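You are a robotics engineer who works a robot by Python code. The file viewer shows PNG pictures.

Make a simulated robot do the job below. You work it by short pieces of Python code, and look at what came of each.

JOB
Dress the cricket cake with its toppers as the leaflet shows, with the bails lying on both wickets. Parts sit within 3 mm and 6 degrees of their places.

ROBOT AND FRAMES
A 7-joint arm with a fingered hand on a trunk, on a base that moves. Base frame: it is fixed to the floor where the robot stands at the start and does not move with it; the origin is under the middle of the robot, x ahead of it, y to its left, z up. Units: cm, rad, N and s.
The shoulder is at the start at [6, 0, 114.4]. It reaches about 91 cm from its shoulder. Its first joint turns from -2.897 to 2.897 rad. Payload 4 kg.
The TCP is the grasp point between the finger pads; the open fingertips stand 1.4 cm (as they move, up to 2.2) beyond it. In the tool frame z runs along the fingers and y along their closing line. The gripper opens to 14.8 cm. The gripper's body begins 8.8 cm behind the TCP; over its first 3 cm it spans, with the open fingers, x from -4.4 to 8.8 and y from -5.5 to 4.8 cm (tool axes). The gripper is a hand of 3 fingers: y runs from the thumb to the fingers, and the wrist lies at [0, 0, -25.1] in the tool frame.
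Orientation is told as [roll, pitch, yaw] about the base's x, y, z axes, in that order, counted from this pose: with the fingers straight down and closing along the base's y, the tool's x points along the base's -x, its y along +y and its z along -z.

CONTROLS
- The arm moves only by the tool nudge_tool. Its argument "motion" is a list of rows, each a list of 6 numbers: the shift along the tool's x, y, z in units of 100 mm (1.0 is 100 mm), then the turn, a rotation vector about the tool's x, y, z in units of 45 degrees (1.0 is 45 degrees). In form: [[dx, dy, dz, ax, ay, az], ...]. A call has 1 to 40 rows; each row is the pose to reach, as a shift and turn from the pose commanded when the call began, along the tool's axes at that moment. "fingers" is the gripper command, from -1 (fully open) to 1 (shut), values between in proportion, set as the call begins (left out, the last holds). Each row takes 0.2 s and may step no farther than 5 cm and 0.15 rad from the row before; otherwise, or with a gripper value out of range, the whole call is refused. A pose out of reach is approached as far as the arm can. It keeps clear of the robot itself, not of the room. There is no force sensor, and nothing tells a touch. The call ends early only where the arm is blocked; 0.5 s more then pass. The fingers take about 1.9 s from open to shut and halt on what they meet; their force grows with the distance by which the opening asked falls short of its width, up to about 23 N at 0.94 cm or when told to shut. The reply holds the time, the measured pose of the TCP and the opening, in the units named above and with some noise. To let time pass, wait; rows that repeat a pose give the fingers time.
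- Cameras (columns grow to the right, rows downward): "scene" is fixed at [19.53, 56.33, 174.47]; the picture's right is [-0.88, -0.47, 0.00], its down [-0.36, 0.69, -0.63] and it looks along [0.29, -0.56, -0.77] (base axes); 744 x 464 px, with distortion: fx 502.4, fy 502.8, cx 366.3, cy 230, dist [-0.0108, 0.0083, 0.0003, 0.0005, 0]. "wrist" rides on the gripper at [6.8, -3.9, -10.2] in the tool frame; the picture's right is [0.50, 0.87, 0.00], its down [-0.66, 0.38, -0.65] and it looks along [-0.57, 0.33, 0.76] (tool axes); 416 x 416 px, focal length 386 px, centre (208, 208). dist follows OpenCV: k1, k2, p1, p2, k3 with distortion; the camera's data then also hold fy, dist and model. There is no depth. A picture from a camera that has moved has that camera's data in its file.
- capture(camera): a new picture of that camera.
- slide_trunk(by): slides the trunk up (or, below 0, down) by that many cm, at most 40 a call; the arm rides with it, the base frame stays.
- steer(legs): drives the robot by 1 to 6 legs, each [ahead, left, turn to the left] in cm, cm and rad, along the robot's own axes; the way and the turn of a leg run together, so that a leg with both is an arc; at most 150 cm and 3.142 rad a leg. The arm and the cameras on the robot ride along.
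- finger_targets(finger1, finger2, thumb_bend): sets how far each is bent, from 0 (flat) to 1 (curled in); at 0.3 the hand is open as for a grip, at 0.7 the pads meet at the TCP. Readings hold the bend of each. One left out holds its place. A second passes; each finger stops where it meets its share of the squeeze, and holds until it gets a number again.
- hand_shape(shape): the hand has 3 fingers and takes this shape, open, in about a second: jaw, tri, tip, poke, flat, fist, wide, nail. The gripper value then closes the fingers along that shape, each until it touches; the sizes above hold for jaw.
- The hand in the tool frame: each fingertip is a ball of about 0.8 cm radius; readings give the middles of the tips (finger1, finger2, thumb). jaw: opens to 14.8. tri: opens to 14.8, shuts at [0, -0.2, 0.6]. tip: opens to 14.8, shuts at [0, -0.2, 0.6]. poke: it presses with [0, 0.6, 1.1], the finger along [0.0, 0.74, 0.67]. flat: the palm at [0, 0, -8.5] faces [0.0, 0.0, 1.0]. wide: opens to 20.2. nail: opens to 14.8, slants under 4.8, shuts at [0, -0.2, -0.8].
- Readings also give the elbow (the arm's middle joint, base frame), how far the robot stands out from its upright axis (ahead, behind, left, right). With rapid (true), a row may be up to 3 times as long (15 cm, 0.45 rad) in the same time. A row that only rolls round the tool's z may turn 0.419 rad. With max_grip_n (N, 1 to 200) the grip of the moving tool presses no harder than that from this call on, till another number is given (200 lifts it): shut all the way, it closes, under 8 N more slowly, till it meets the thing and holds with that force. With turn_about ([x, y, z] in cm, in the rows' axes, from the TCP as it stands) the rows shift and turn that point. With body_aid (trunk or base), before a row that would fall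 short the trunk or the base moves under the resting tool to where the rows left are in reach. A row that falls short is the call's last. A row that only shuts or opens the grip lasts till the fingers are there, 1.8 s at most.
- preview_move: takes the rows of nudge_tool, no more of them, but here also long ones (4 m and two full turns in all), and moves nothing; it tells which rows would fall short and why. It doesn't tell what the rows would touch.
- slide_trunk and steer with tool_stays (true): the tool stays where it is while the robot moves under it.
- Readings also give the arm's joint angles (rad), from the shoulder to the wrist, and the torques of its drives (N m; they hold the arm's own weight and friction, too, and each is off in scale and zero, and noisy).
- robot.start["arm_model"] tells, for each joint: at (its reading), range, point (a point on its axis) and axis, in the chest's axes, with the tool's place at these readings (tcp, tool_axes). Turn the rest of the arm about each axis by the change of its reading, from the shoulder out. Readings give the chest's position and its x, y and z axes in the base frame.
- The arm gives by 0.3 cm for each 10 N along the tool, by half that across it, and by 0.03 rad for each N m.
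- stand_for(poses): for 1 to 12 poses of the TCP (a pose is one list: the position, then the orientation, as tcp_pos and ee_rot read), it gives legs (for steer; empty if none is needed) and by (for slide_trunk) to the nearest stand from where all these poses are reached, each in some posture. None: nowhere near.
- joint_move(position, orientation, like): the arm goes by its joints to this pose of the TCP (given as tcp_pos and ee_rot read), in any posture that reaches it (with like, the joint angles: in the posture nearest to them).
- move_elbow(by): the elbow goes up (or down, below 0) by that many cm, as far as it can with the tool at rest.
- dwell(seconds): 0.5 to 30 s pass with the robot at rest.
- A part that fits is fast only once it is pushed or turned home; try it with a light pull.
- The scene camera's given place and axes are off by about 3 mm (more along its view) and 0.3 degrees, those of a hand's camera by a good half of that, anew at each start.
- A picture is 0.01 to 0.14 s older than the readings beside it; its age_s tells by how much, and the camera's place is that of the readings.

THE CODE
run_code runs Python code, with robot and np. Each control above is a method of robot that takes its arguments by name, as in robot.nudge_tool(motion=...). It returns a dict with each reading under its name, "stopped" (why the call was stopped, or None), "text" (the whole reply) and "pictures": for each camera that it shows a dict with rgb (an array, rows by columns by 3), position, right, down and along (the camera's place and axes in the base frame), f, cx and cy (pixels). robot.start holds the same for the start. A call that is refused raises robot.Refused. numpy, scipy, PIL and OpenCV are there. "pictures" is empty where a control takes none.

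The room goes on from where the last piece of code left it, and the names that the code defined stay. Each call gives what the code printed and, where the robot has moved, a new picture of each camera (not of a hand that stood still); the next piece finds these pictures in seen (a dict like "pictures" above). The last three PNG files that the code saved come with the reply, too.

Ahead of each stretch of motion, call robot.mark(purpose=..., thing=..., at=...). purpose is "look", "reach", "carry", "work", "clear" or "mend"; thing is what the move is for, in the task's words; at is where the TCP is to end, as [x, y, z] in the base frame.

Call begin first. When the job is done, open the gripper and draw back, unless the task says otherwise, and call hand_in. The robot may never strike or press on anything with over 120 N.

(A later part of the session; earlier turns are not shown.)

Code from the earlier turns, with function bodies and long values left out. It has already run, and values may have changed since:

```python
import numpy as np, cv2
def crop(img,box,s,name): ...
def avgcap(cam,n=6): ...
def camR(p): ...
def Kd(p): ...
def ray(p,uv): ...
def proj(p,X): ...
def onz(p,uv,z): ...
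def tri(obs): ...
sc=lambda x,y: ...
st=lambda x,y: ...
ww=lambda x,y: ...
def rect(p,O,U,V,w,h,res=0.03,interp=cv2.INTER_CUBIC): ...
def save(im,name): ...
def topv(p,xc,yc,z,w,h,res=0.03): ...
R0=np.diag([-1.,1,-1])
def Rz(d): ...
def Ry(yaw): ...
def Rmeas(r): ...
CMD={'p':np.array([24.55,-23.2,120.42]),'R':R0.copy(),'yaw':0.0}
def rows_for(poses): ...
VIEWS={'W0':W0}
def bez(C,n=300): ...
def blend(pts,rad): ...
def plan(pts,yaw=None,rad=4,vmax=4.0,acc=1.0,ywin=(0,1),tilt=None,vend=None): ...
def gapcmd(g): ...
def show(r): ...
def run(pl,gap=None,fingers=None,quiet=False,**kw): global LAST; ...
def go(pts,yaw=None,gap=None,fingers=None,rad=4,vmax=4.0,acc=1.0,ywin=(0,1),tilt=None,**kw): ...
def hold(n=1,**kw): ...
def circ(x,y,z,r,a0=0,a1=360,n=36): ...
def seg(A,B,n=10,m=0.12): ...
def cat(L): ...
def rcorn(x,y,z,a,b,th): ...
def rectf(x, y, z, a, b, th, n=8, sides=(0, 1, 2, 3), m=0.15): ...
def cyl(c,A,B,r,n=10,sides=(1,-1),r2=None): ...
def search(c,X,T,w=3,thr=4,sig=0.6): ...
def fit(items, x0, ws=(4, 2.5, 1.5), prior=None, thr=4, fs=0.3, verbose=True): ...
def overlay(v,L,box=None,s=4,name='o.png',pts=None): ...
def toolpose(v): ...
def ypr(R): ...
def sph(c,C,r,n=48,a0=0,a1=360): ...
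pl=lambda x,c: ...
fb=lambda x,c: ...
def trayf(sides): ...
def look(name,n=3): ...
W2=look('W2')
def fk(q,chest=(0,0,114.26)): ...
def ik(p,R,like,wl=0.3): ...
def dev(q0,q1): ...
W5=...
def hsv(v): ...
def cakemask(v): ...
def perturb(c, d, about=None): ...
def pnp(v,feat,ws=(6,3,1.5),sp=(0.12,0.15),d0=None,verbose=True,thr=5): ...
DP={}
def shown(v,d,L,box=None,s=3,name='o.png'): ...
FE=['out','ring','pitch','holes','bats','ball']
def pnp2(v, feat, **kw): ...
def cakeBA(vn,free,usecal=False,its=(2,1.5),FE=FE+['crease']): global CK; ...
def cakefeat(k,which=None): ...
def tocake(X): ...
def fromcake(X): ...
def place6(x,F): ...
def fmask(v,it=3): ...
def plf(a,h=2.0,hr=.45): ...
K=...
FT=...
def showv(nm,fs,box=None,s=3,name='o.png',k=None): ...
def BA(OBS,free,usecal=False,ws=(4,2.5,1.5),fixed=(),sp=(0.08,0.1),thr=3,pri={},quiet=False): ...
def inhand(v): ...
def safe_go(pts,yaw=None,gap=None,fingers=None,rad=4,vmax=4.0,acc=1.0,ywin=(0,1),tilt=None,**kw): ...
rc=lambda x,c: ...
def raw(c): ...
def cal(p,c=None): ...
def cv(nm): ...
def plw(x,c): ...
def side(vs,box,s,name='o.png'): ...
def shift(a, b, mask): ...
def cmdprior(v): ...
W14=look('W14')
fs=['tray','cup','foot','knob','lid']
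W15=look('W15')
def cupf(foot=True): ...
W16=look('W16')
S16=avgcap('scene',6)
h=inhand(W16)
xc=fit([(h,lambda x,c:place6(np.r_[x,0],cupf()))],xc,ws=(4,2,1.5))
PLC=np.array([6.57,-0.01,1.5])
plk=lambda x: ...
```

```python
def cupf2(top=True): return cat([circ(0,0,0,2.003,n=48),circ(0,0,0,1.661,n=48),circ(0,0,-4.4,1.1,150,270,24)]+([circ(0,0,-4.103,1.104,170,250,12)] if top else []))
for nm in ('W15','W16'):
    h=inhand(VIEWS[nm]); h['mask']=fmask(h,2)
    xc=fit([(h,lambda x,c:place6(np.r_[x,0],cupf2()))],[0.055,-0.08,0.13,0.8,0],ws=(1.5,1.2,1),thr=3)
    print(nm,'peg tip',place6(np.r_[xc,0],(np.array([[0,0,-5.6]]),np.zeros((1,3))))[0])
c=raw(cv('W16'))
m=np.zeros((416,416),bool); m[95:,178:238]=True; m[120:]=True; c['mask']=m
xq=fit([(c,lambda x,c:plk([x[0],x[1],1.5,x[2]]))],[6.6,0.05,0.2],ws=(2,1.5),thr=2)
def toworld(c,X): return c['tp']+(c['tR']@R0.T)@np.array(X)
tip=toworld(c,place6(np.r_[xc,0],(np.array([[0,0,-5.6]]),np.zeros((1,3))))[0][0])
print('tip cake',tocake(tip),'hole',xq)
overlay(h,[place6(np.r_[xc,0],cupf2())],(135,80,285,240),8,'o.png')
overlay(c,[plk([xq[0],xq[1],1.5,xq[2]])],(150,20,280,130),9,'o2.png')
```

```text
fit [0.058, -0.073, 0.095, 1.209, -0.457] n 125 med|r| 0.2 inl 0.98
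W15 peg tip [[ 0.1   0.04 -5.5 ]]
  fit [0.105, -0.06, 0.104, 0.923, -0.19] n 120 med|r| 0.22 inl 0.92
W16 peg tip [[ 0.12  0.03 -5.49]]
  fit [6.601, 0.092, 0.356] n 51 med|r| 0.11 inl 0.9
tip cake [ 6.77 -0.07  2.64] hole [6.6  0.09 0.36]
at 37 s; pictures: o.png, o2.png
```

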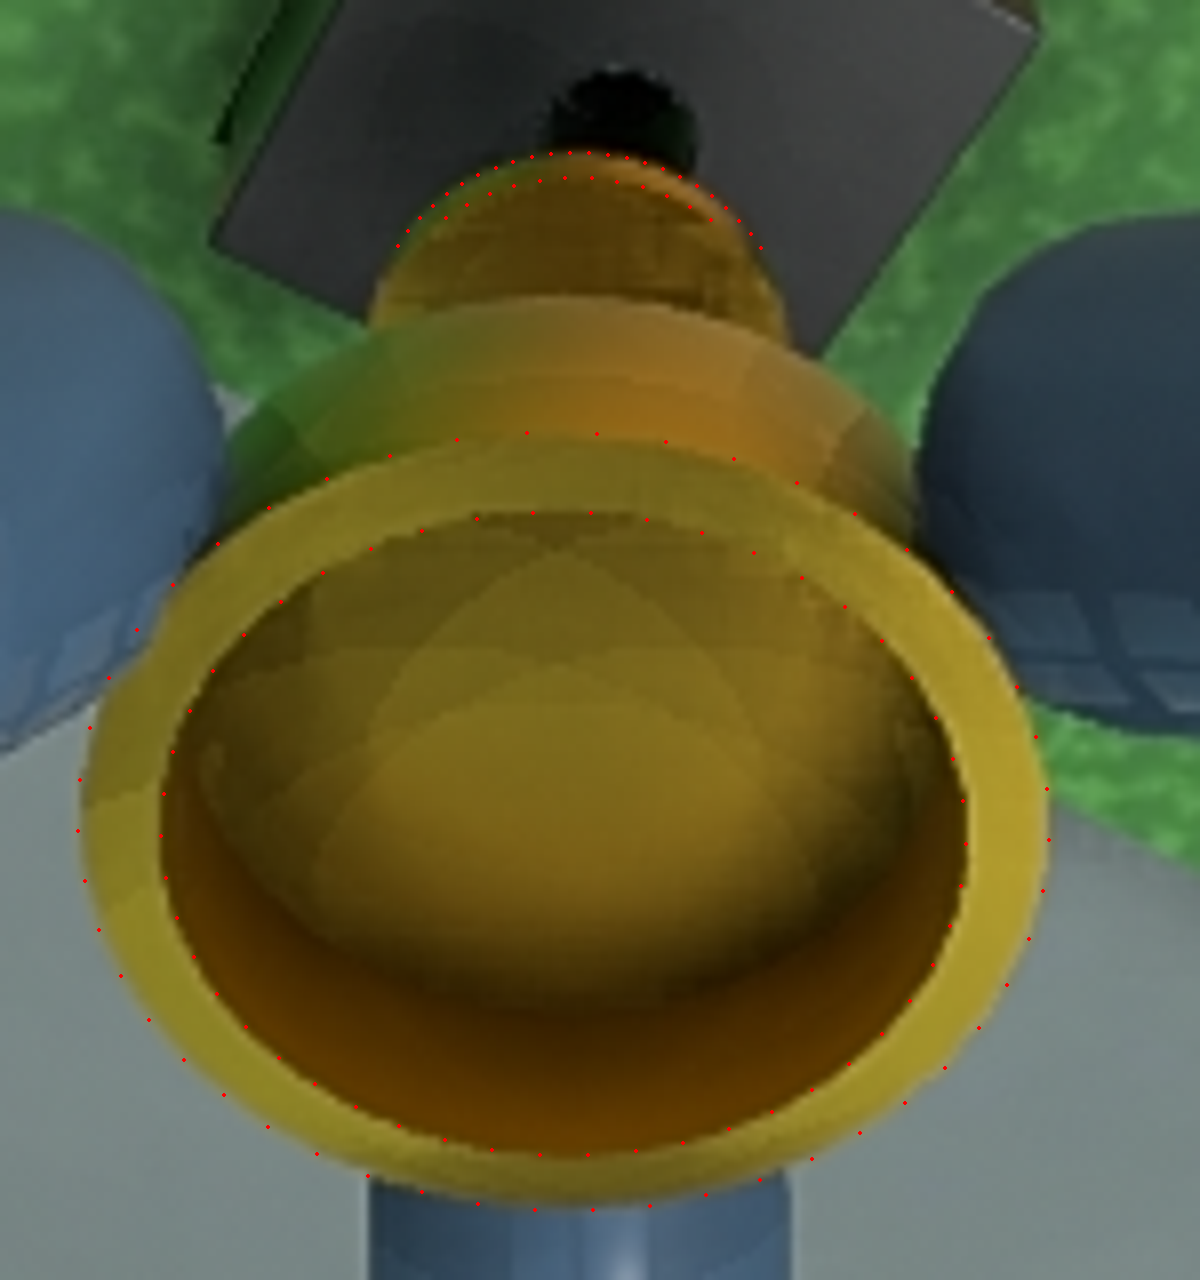

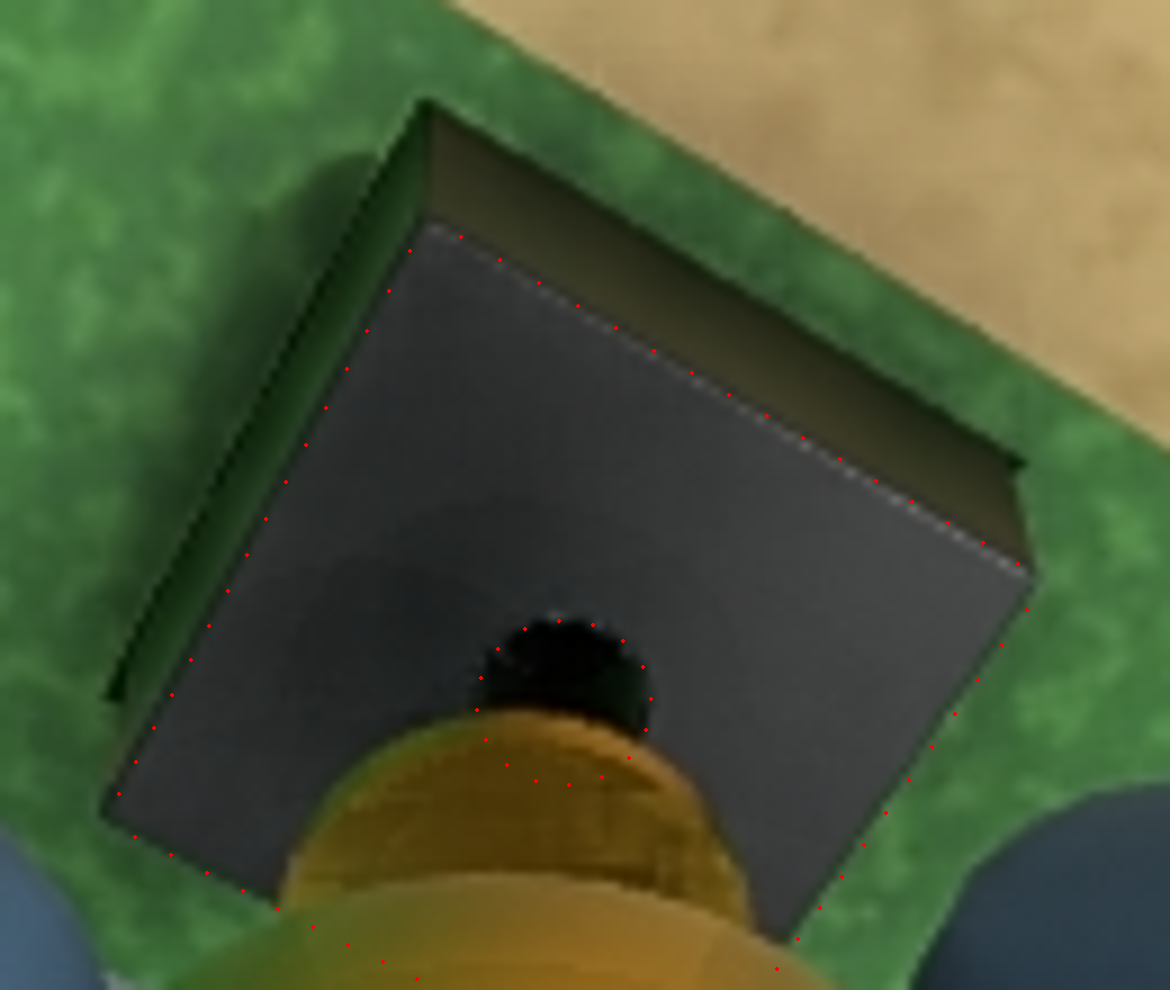

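```python
def cupcheck(nm,m0=95):
    global xc,xq
    v=look(nm); v['mask']=cakemask(v); DP[nm]=pnp2(v,cakefeat(K,FE),rg=0.25)
    h=inhand(v); h['mask']=fmask(h,2)
    xc=fit([(h,lambda x,c:place6(np.r_[x,0],cupf2()))],xc,ws=(2,1.2,1),thr=3)
    c=raw(cv(nm)); m=np.zeros((416,416),bool); m[m0:,178:238]=True; m[120:]=True; m[103:,:170]=True; m[103:,246:]=True; c['mask']=m
    xq=fit([(c,lambda x,c:plk([x[0],x[1],1.5,x[2]]))],xq,ws=(3,2,1.5),thr=2)
    tip=toworld(c,place6(np.r_[xc,0],(np.array([[0,0,-5.6],[0,0,-4.4]]),np.zeros((2,3))))[0][0])
    foot=toworld(c,place6(np.r_[xc,0],(np.array([[0,0,-4.4]]),np.zeros((1,3))))[0][0])
    print('tool',c['tp'],'tip',tocake(tip),'foot',tocake(foot),'hole',xq)
    overlay(c,[plk([xq[0],xq[1],1.5,xq[2]])],(130,30,290,240),6,'o.png')
r=safe_go([CMD['p']+[-.17,.16,-.7]],acc=0.3)
cupcheck('W17')
```

```text
t 37.7 stop None tcp [55.14, 26.82, 99.55] cmd [55.09 26.71 99.5 ] rot [0.1 0.1 0.1] gap 3.76 
  tips [[2.14, 1.23, 0.48], [-2.11, 1.26, 0.45], [-0.03, -2.62, 0.53]] bend [0.62, 0.61, 0.6] 
  q [-0.841, 0.824, -0.59, 1.307, 0.464, 1.147, -1.36] tau [-0.21, -15.76, -3.12, -3.72, -0.09, 0.07, 0.11] chest [0.07, 0.11, 114.29]
W17 tool [55.042, 26.853, 99.559] [-0.05, 0.06, 0.03] spread [0. 0. 0.]
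  pnp [0.06, -0.018, -0.008, 0.029, -0.04, 0.097] n 44 med 0.06 inl 0.98
  fit [0.106, -0.059, 0.101, 0.826, -0.263] n 122 med|r| 0.24 inl 0.93
  fit [6.597, 0.097, 0.527] n 32 med|r| 0.13 inl 0.84
tool [55.1  26.84 99.55] tip [6.55 0.16 1.98] foot [6.55 0.15 3.17] hole [6.6  0.1  0.53]
at 38 s; pictures: scene, wrist, o.png
```

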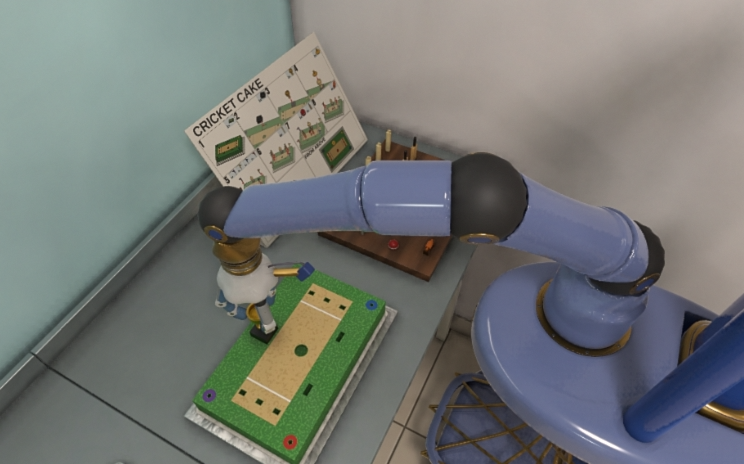

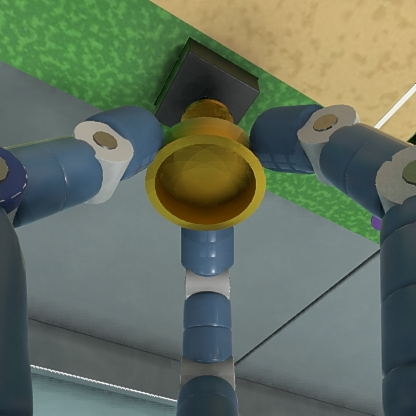

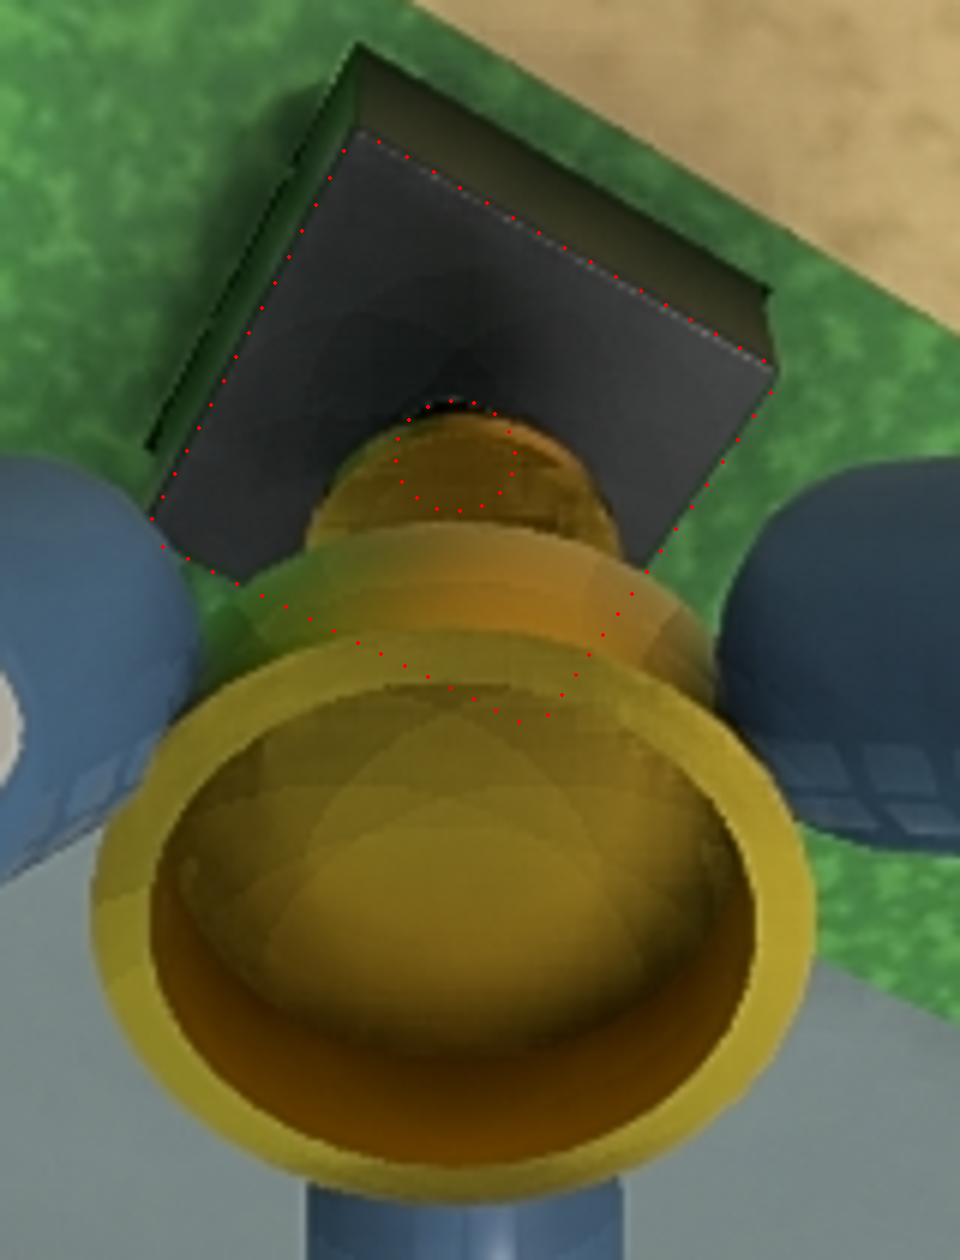

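```python
robot.mark(purpose='work',thing='cup',at=[55.12,26.67,97.8])
p=CMD['p']+[.035,-.04,0]
r=safe_go([p+[0,0,-.15],p+[0,0,-1.25]],acc=0.15,vmax=0.35,rad=.05)
cupcheck('W18',m0=92)
```

```text
t 39.2 stop None tcp [55.0, 26.65, 98.22] cmd [55.12 26.67 98.25] rot [0.1 0.  0.1] gap 3.8 
  tips [[2.14, 1.23, 0.48], [-2.11, 1.26, 0.45], [-0.03, -2.62, 0.53]] bend [0.62, 0.61, 0.6] 
  q [-0.838, 0.836, -0.579, 1.325, 0.469, 1.115, -1.367] tau [0.1, -15.06, -2.86, -3.92, 0.01, 0.18, 0.04] chest [0.07, 0.1, 114.29]
W18 tool [55.044, 26.777, 98.182] [-0.07, -0.06, 0.16] spread [0. 0. 0.]
  pnp [0.015, 0.001, 0.118, 0.018, -0.017, -0.026] n 39 med 0.06 inl 0.92
  fit [0.099, -0.065, 0.11, 0.906, -0.625] n 114 med|r| 0.23 inl 0.9
  fit [6.571, 0.06, 1.278] n 24 med|r| 0.22 inl 0.88
tool [55.06 26.78 98.3 ] tip [6.55 0.11 0.73] foot [6.53 0.09 1.93] hole [6.57 0.06 1.28]
at 39 s; pictures: scene, wrist, o.png
```

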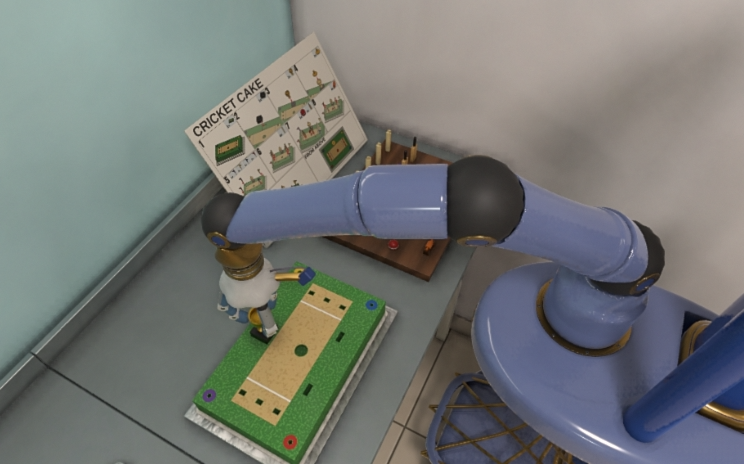

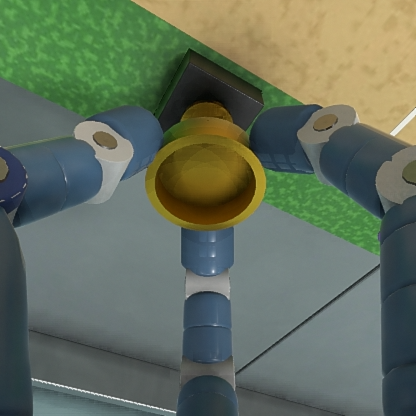

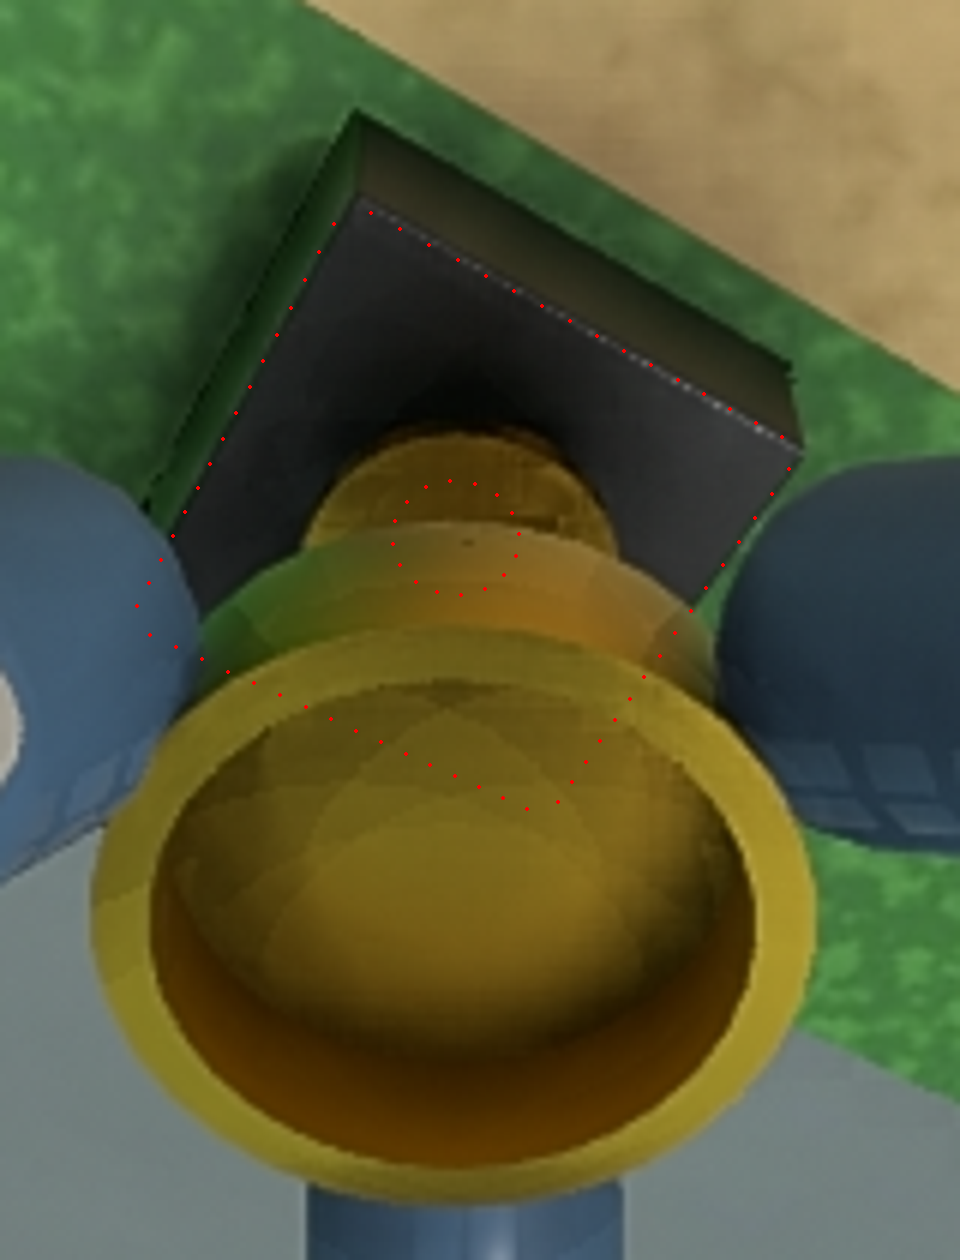

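```python
p=CMD['p']+[.02,-.02,0]
r=safe_go([[p[0],p[1],97.45]],acc=0.15,vmax=0.3)
cupcheck('W19',m0=92)
```

```text
t 40.6 stop None tcp [55.06, 26.63, 97.67] cmd [55.14 26.65 97.45] rot [ 0.1 -0.2  0.2] gap 3.83 
  tips [[2.14, 1.23, 0.48], [-2.11, 1.26, 0.45], [-0.03, -2.62, 0.53]] bend [0.62, 0.61, 0.6] 
  q [-0.834, 0.845, -0.574, 1.326, 0.471, 1.103, -1.368] tau [-0.17, -12.75, -2.17, -2.68, -0.04, 0.17, 0.1] chest [0.02, 0.08, 114.3]
W19 tool [55.026, 26.825, 97.662] [-0.05, -0.13, 0.04] spread [0. 0. 0.]
  pnp [0.074, 0.08, 0.07, 0.062, -0.008, 0.055] n 36 med 0.07 inl 0.89
  fit [0.099, -0.078, 0.192, 0.959, -0.16] n 124 med|r| 0.22 inl 0.93
  fit [6.589, 0.171, 0.237] n 19 med|r| 0.07 inl 0.84
tool [55.1  26.9  97.73] tip [6.55 0.23 0.25] foot [6.54 0.21 1.45] hole [6.59 0.17 0.24]
at 41 s; pictures: scene, wrist, o.png
```

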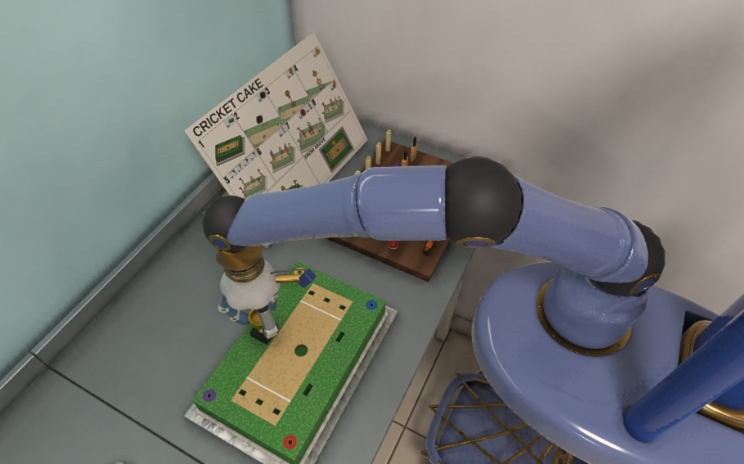

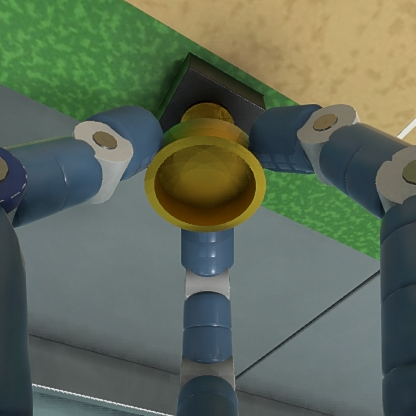

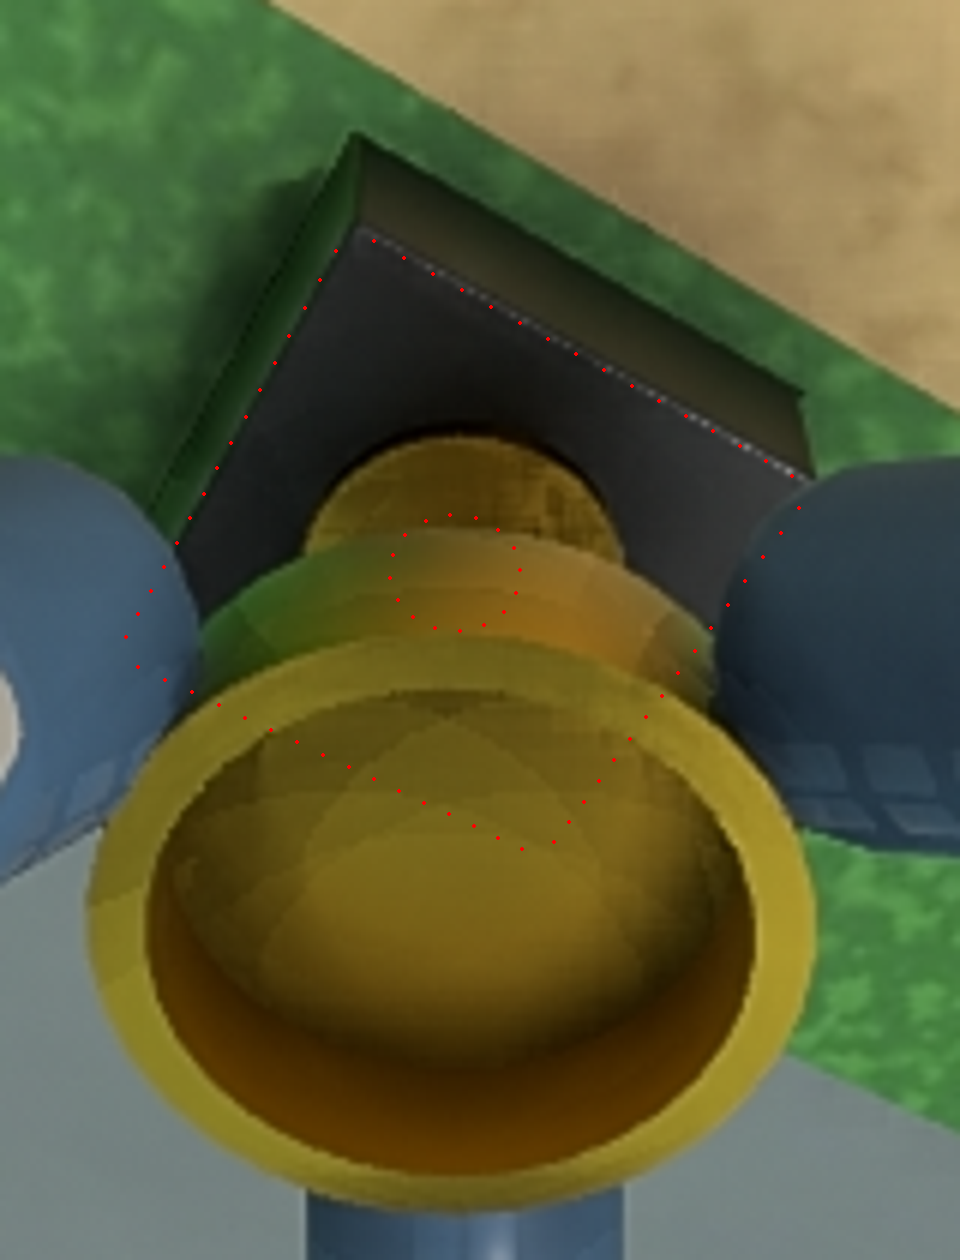

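```python
r=safe_go([[p[0],p[1],98.0]],acc=0.15,vmax=0.3)
cupcheck('W20',m0=92)
side([VIEWS['W18'],VIEWS['W19'],VIEWS['W20']],(150,35,280,135),4,'o2.png')
```

```text
t 41.7 stop None tcp [55.16, 26.7, 97.97] cmd [55.14 26.65 98.  ] rot [ 0.  -0.1  0.2] gap 3.81 
  tips [[2.14, 1.23, 0.48], [-2.3, 1.31, 0.5], [-0.03, -2.62, 0.53]] bend [0.62, 0.61, 0.6] 
  q [-0.834, 0.841, -0.574, 1.321, 0.468, 1.112, -1.365] tau [-0.1, -15.55, -3.09, -4.15, -0.05, 0.14, 0.06] chest [0.06, 0.1, 114.29]
W20 tool [55.301, 26.723, 98.095] [-0.03, -0.06, 0.07] spread [0. 0. 0.]
  pnp [-0.194, -0.0, -0.045, -0.041, 0.015, 0.039] n 32 med 0.07 inl 0.97
  fit [0.08, -0.074, 0.121, 0.829, -0.375] n 114 med|r| 0.25 inl 0.93
  fit [6.568, 0.199, 1.661] n 19 med|r| 0.29 inl 0.68
tool [55.11 26.72 98.05] tip [6.55 0.03 0.49] foot [6.54 0.02 1.69] hole [6.57 0.2  1.66]
at 42 s; pictures: scene, wrist, o.png, o2.png
```

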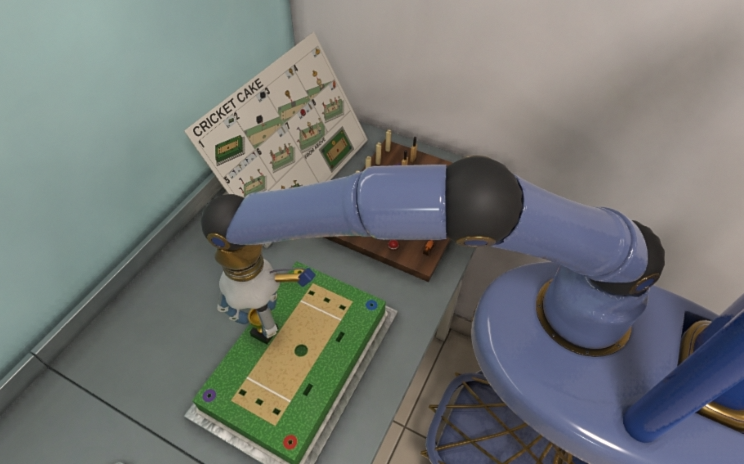

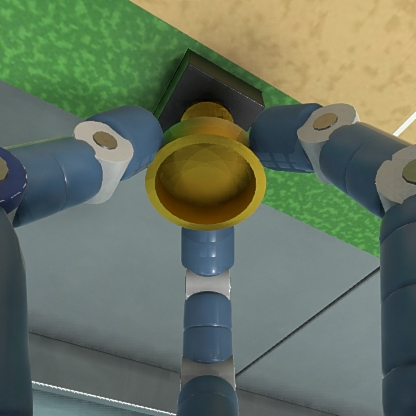

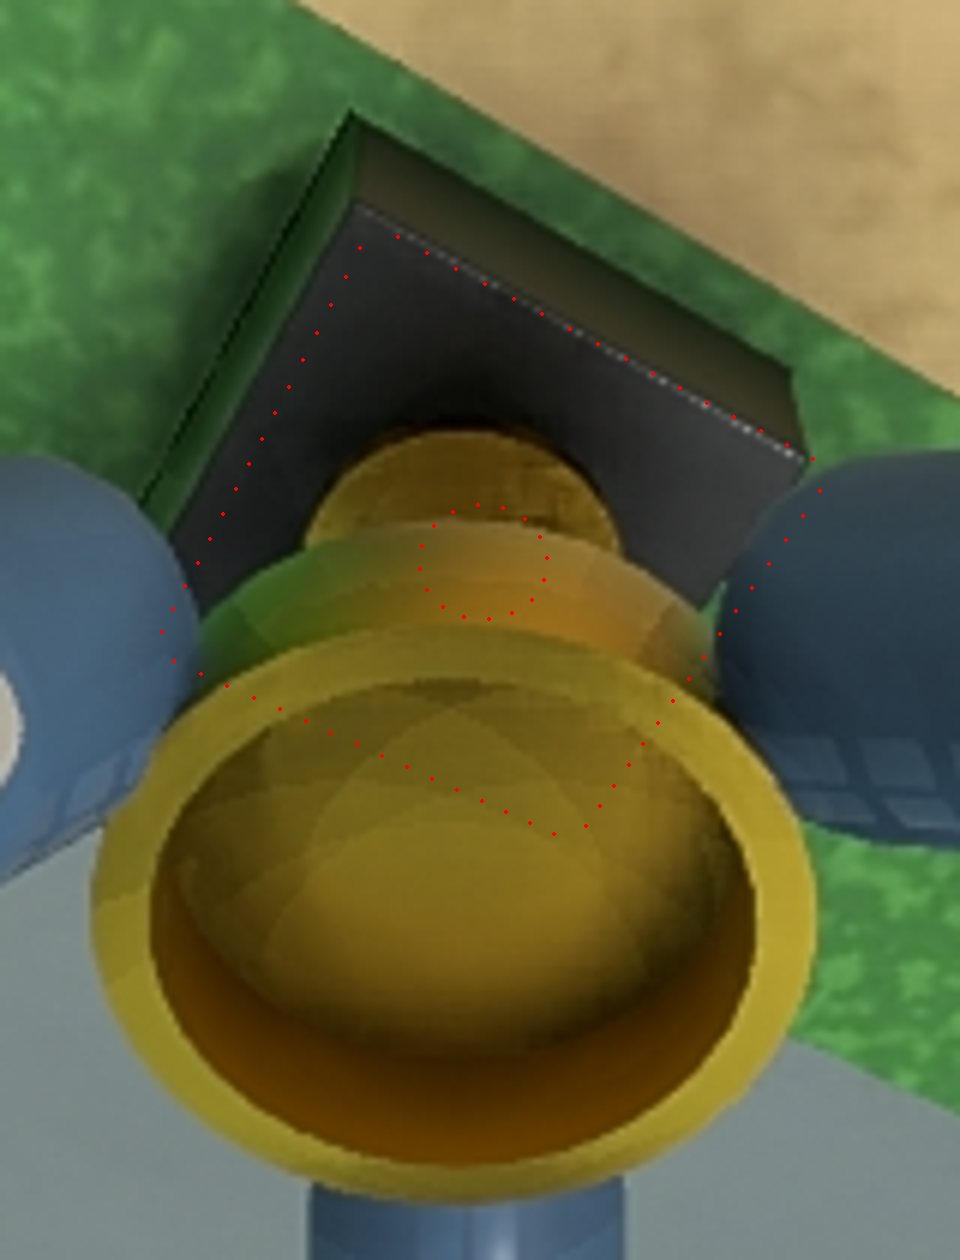

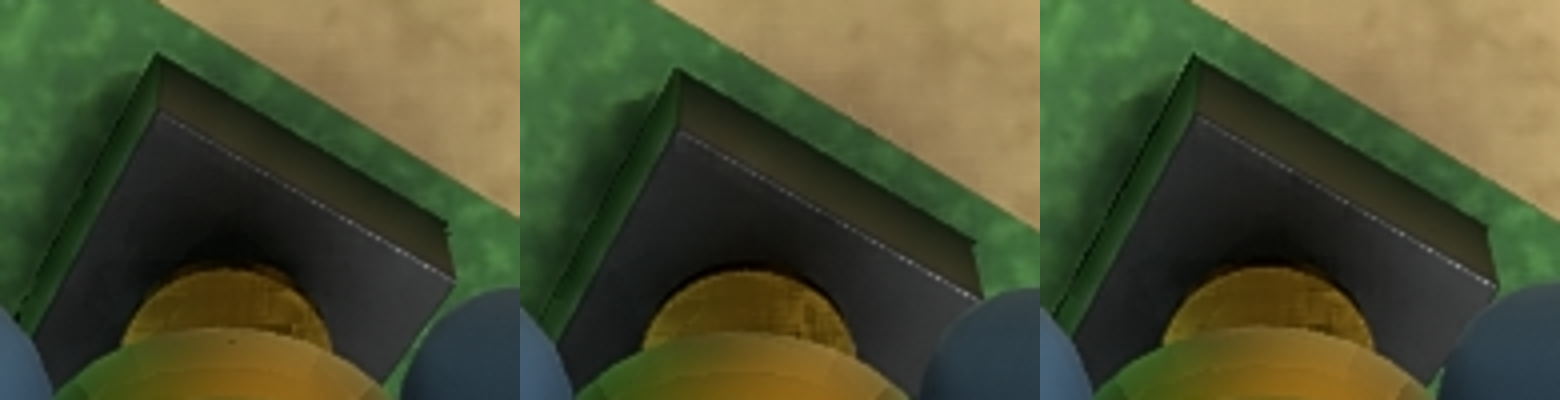

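```python
r=safe_go([[p[0]+.02,p[1]-.02,97.72]],acc=0.15,vmax=0.3,quiet=True)
robot.mark(purpose='clear',thing='cup',at=[55.16,26.63,97.72])
r=hold(1,gap=5.2)
W21=look('W21'); W21['mask']=cakemask(W21); DP['W21']=pnp2(W21,cakefeat(K,FE),rg=0.25)
c=raw(cv('W21')); c['mask']=fmask(c,2)
xcw=fit([(c,lambda x,c:place6(np.r_[x,0],cupf()))],np.r_[toworld(c,xc[:3]),0,0],ws=(4,2,1.2),thr=3)
print('cup rim',tocake(xcw[:3]),xcw[3:],'rel tool',xcw[:3]-c['tp'])
overlay(c,[place6(np.r_[xcw,0],cupf()),cakefeat(K)],(100,20,320,250),5,'o.png')
```

```text
t 43.8 stop None tcp [55.07, 26.61, 97.65] cmd [55.16 26.63 97.72] rot [-0.1  0.1  0.1] gap 5.2 
  tips [[2.9, 1.61, 0.62], [-2.93, 1.74, 0.62], [0.0, -3.45, 0.64]] bend [0.57, 0.56, 0.56] 
  q [-0.834, 0.843, -0.571, 1.328, 0.469, 1.103, -1.367] tau [-0.08, -15.34, -3.06, -4.03, -0.05, 0.13, 0.07] chest [0.06, 0.1, 114.29]
W21 tool [54.982, 26.848, 97.828] [0.03, 0.03, 0.11] spread [0. 0. 0.]
  pnp [0.085, -0.077, -0.096, -0.064, -0.026, 0.03] n 46 med 0.07 inl 0.98
  fit [55.236, 26.778, 97.936, -0.06, 0.133] n 108 med|r| 0.2 inl 0.92
cup rim [6.56 0.09 5.86] [-0.06  0.13] rel tool [0.17 0.01 0.2 ]
at 44 s; pictures: scene, wrist, o.png
```

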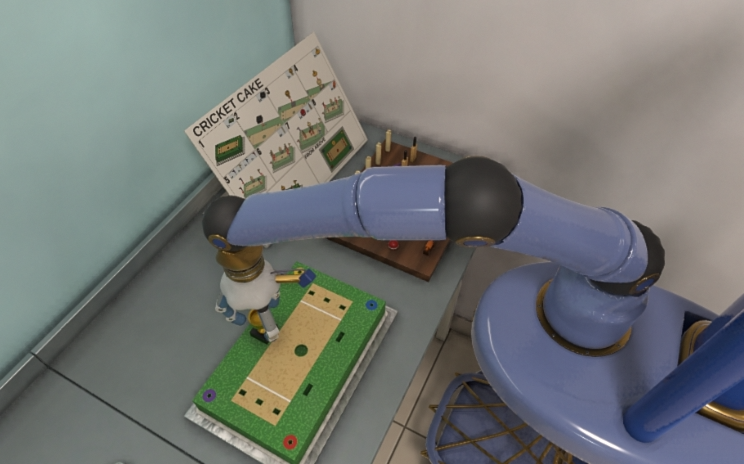

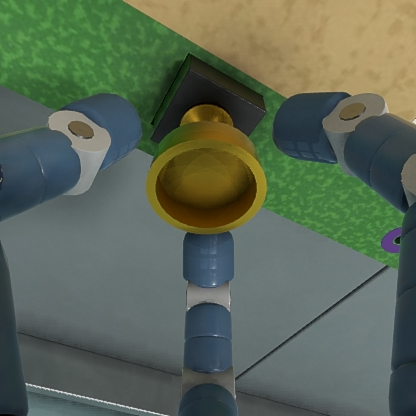

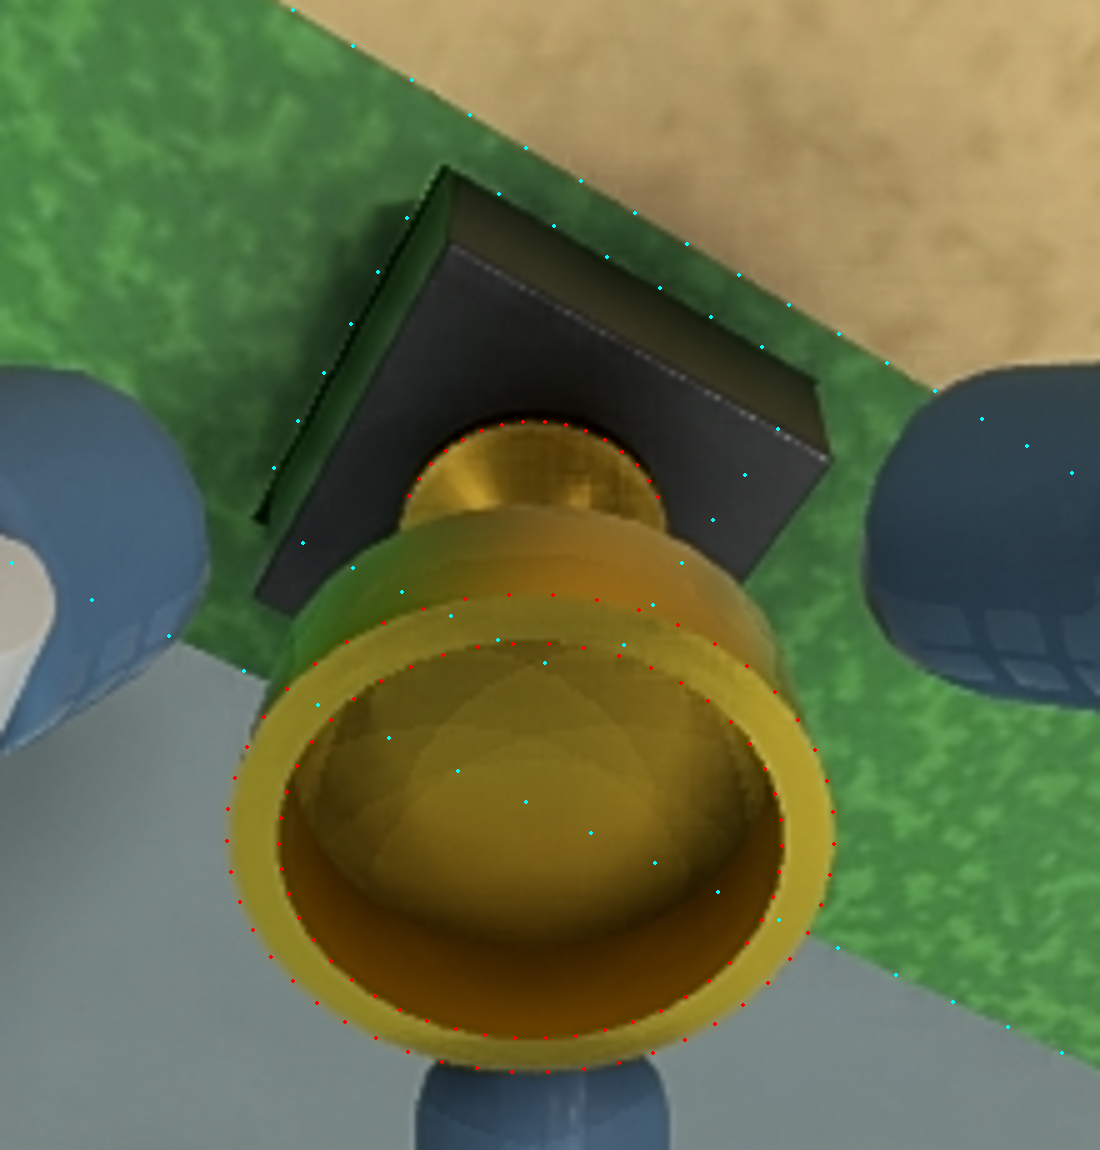

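```python
def fj(v,uv,az,off):
    h=cal(inhand(v)); o,d=ray(h,uv); e=np.array([np.cos(np.radians(az)),np.sin(np.radians(az)),0]); n=np.cross([0,0,1],e); n*=np.sign(n@o)
    t=(off-o@n)/(d@n); X=o+t*d; return round(X@e,2),round(X[2],2)
print('gap5.6 distal',fj(W2,ww(220,380),270,.95),fj(W2,ww(1087,325),150,.95))
print('plinth grip distal',fj(W5,ww(349,437),270,.95),fj(W5,ww(999,355),150,.95),'knuckle',fj(W5,ww(5,518),270,1.1),fj(W5,ww(1290,515),150,1.1))
for nm in('W14','W15'): VIEWS[nm]['fm']=fmask(VIEWS[nm])
K.update({'fx%d'%i:51.85 for i in range(4)}); K.update({'fy%d'%i:y for i,y in enumerate([-4.55,-9.9,-15.35,-20.75])}); K.update(fz=94.6,fr=.52,fz0=90.1,pinr=.33)
def flagpole(i):
    def f(k,c):
        x,y=k['fx%d'%i],k['fy%d'%i]; az=np.degrees(np.arctan2(c['position'][1]-y,c['position'][0]-x))
        return cat([cyl(c,[x,y,k['fz0']+.2],[x,y,92.0],k['fr'],6),circ(x,y,k['fz']-.05,k['fr']-.03,az+110,az+250,6),circ(x,y,k['fz0'],k['fr'],az-60,az+60,5),cyl(c,[x,y,88.6],[x,y,89.5],k['pinr'],4)])
    return f
for i in range(4): FT['flag%d'%i]=flagpole(i)
K.update({'sx%d'%i:58.75 for i in range(6)}); K.update({'sy%d'%i:-4.35-5.43*i for i in range(6)}); K.update(sr=.6,sz=94.3)
def stumpf(i):
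    def f(k,c):
        x,y=k['sx%d'%i],k['sy%d'%i]; return cyl(c,[x,y,88.8],[x,y,93.3],k['sr'],10)
    return f
for i in range(6): FT['stump%d'%i]=stumpf(i)
fs=['flag%d'%i for i in range(4)]+['stump%d'%i for i in range(6)]
showv('W14',fs,(0,170,416,416),3.5,'a.png'); showv('W1',fs,(0,170,416,416),3.5,'b.png'); showv('W0',fs,(0,140,260,300),5.5,'c.png')
```

```text
gap5.6 distal (np.float64(4.44), np.float64(1.64)) (np.float64(5.02), np.float64(1.2))
plinth grip distal (np.float64(3.31), np.float64(1.61)) (np.float64(4.3), np.float64(1.04)) knuckle (np.float64(5.15), np.float64(4.28)) (np.float64(5.37), np.float64(4.36))
at 44 s; pictures: a.png, b.png, c.png
```

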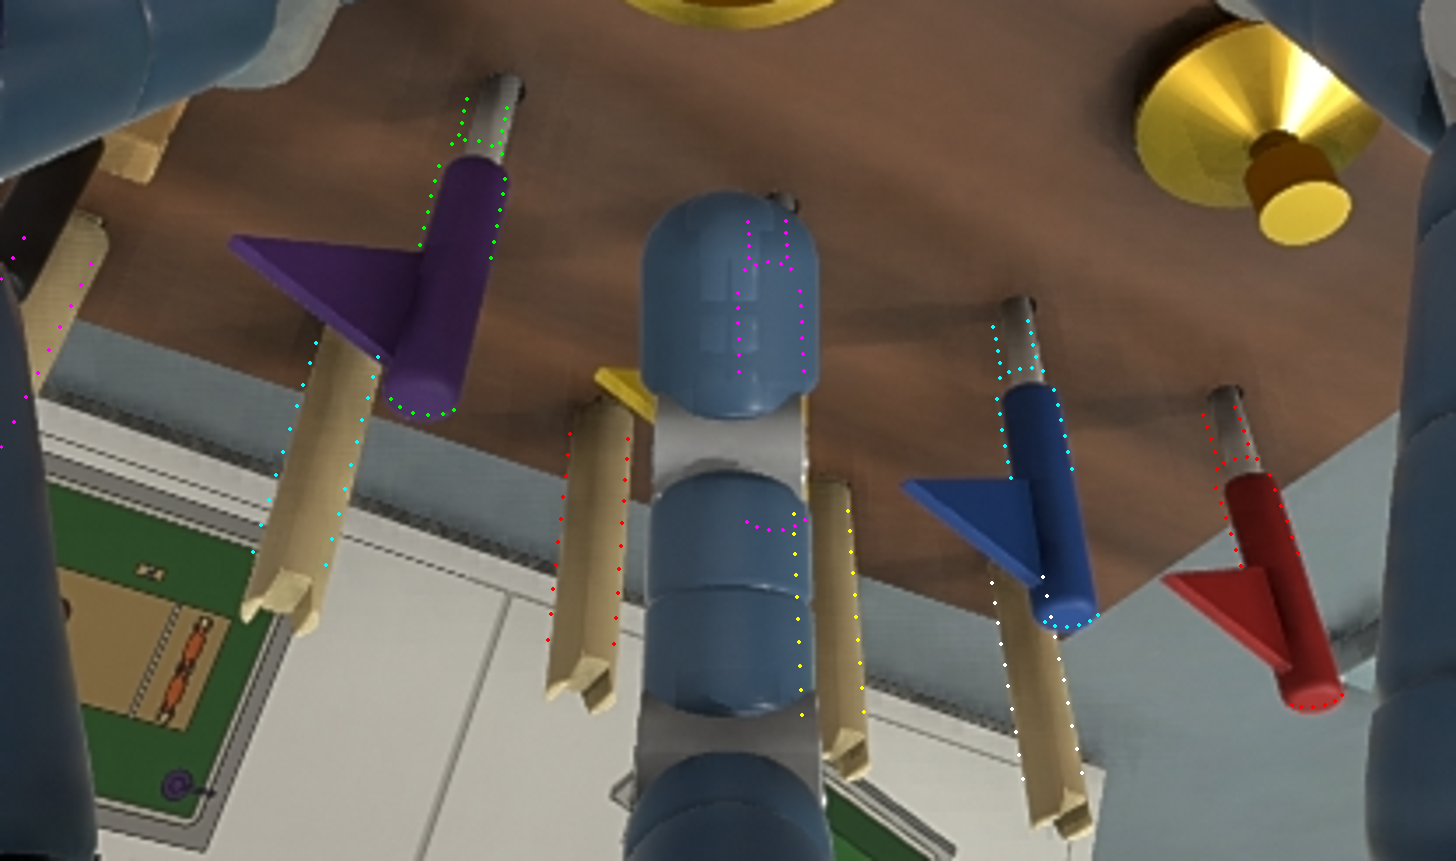

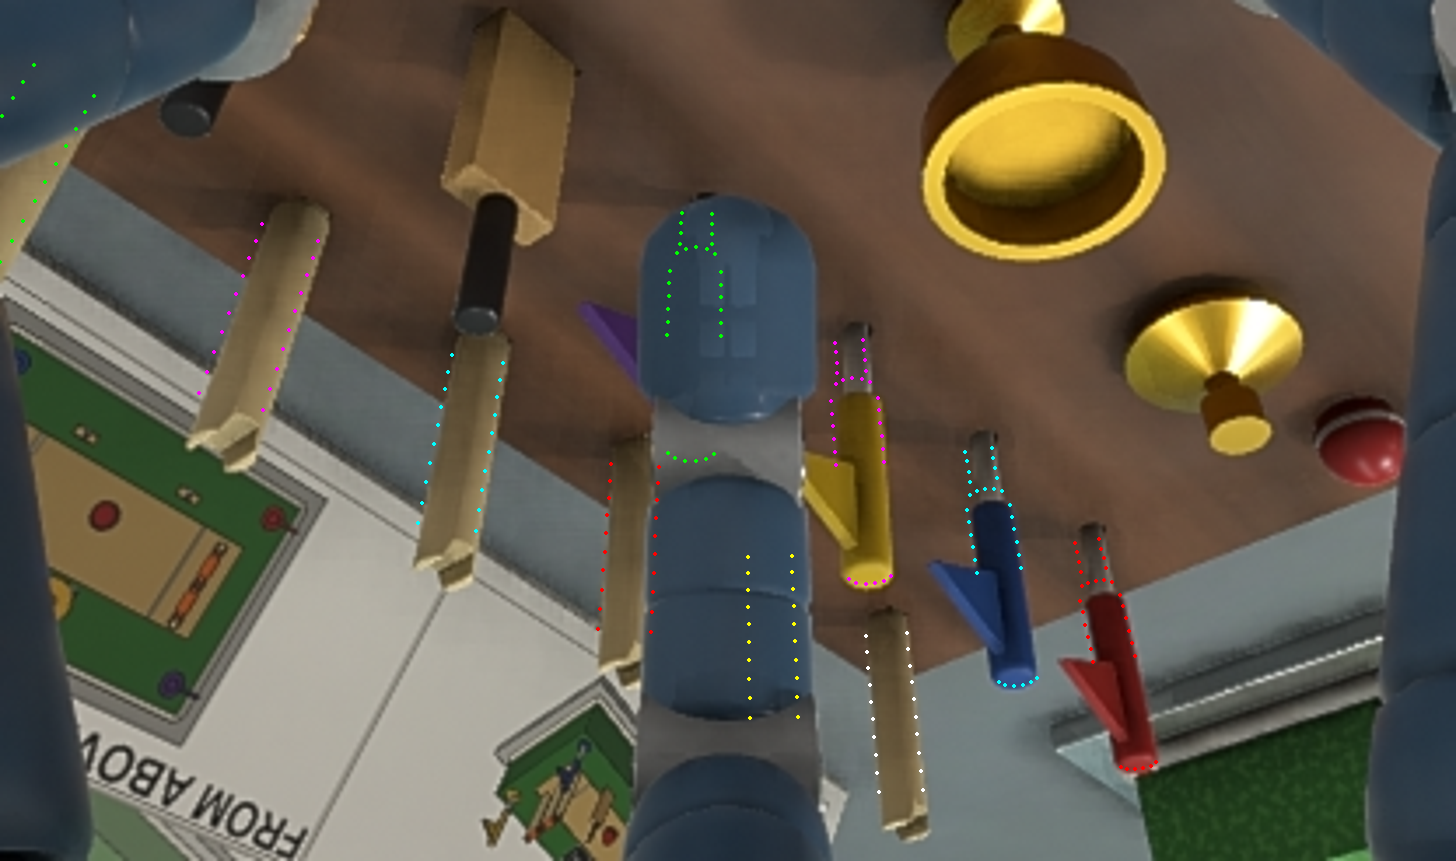

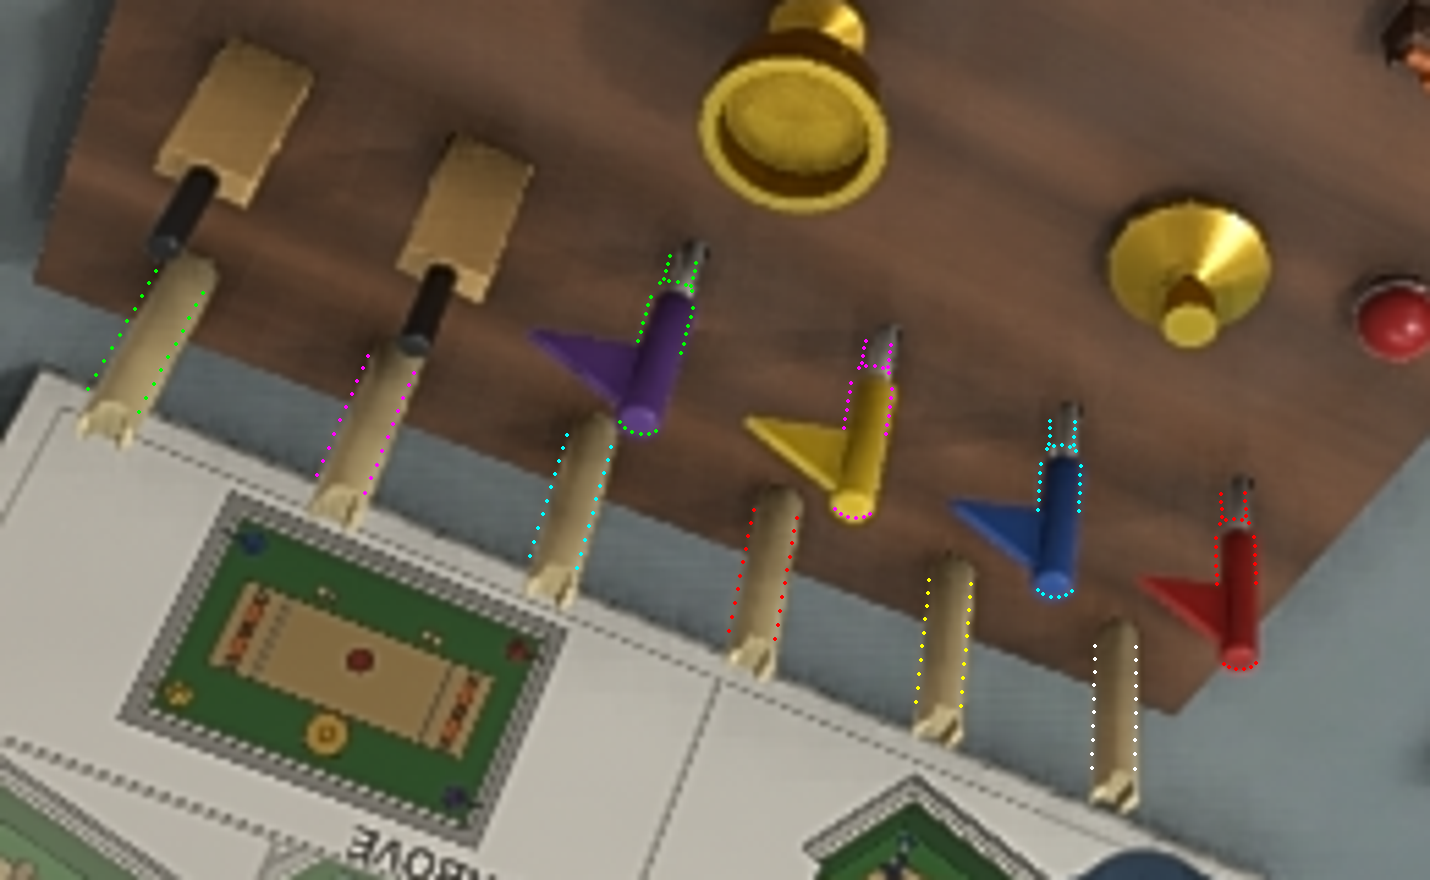

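```python
robot.mark(purpose='reach',thing='lid',at=[45.53,-9.78,91.25])
p=CMD['p']
r=safe_go([[p[0],p[1],103],[45.5,-9.8,101.5],[45.5,-9.8,95.5]],yaw=15,rad=[3,5],ywin=(.15,.9))
W22=look('W22'); W22['mask']=fmask(W22)
fs=['tray','knob','lid']
DP['W22']=pnp2(W22,cat([FT[f](K,0) for f in fs]),rg=0.3)
print(cv('W22')['tp'],cv('W22')['tp']-CMD['p'])
showv('W22',fs+['flag0','flag1','stump0','stump1'],None,3,'o.png')
```

```text
t 47.3 stop None tcp [45.49, -9.84, 95.5] cmd [45.5 -9.8 95.5] rot [ 0.2 -0.1 14.8] gap 5.24 
  tips [[2.93, 1.66, 0.58], [-2.93, 1.74, 0.62], [0.0, -3.45, 0.64]] bend [0.56, 0.56, 0.56] 
  q [-0.284, 0.515, -0.642, 2.028, 0.459, 0.744, -2.471] tau [-0.61, -10.4, -1.66, -2.86, 0.05, 0.05, 0.12] chest [0.06, 0.06, 114.33]
W22 tool [45.401, -9.786, 95.458] [0.12, -0.08, 14.83] spread [0. 0. 0.]
  pnp [0.013, 0.021, 0.054, -0.006, 0.045, -0.005] n 70 med 0.08 inl 0.99
[45.41 -9.77 95.51] [-0.09  0.03  0.01]
at 47 s; pictures: scene, wrist, o.png
```

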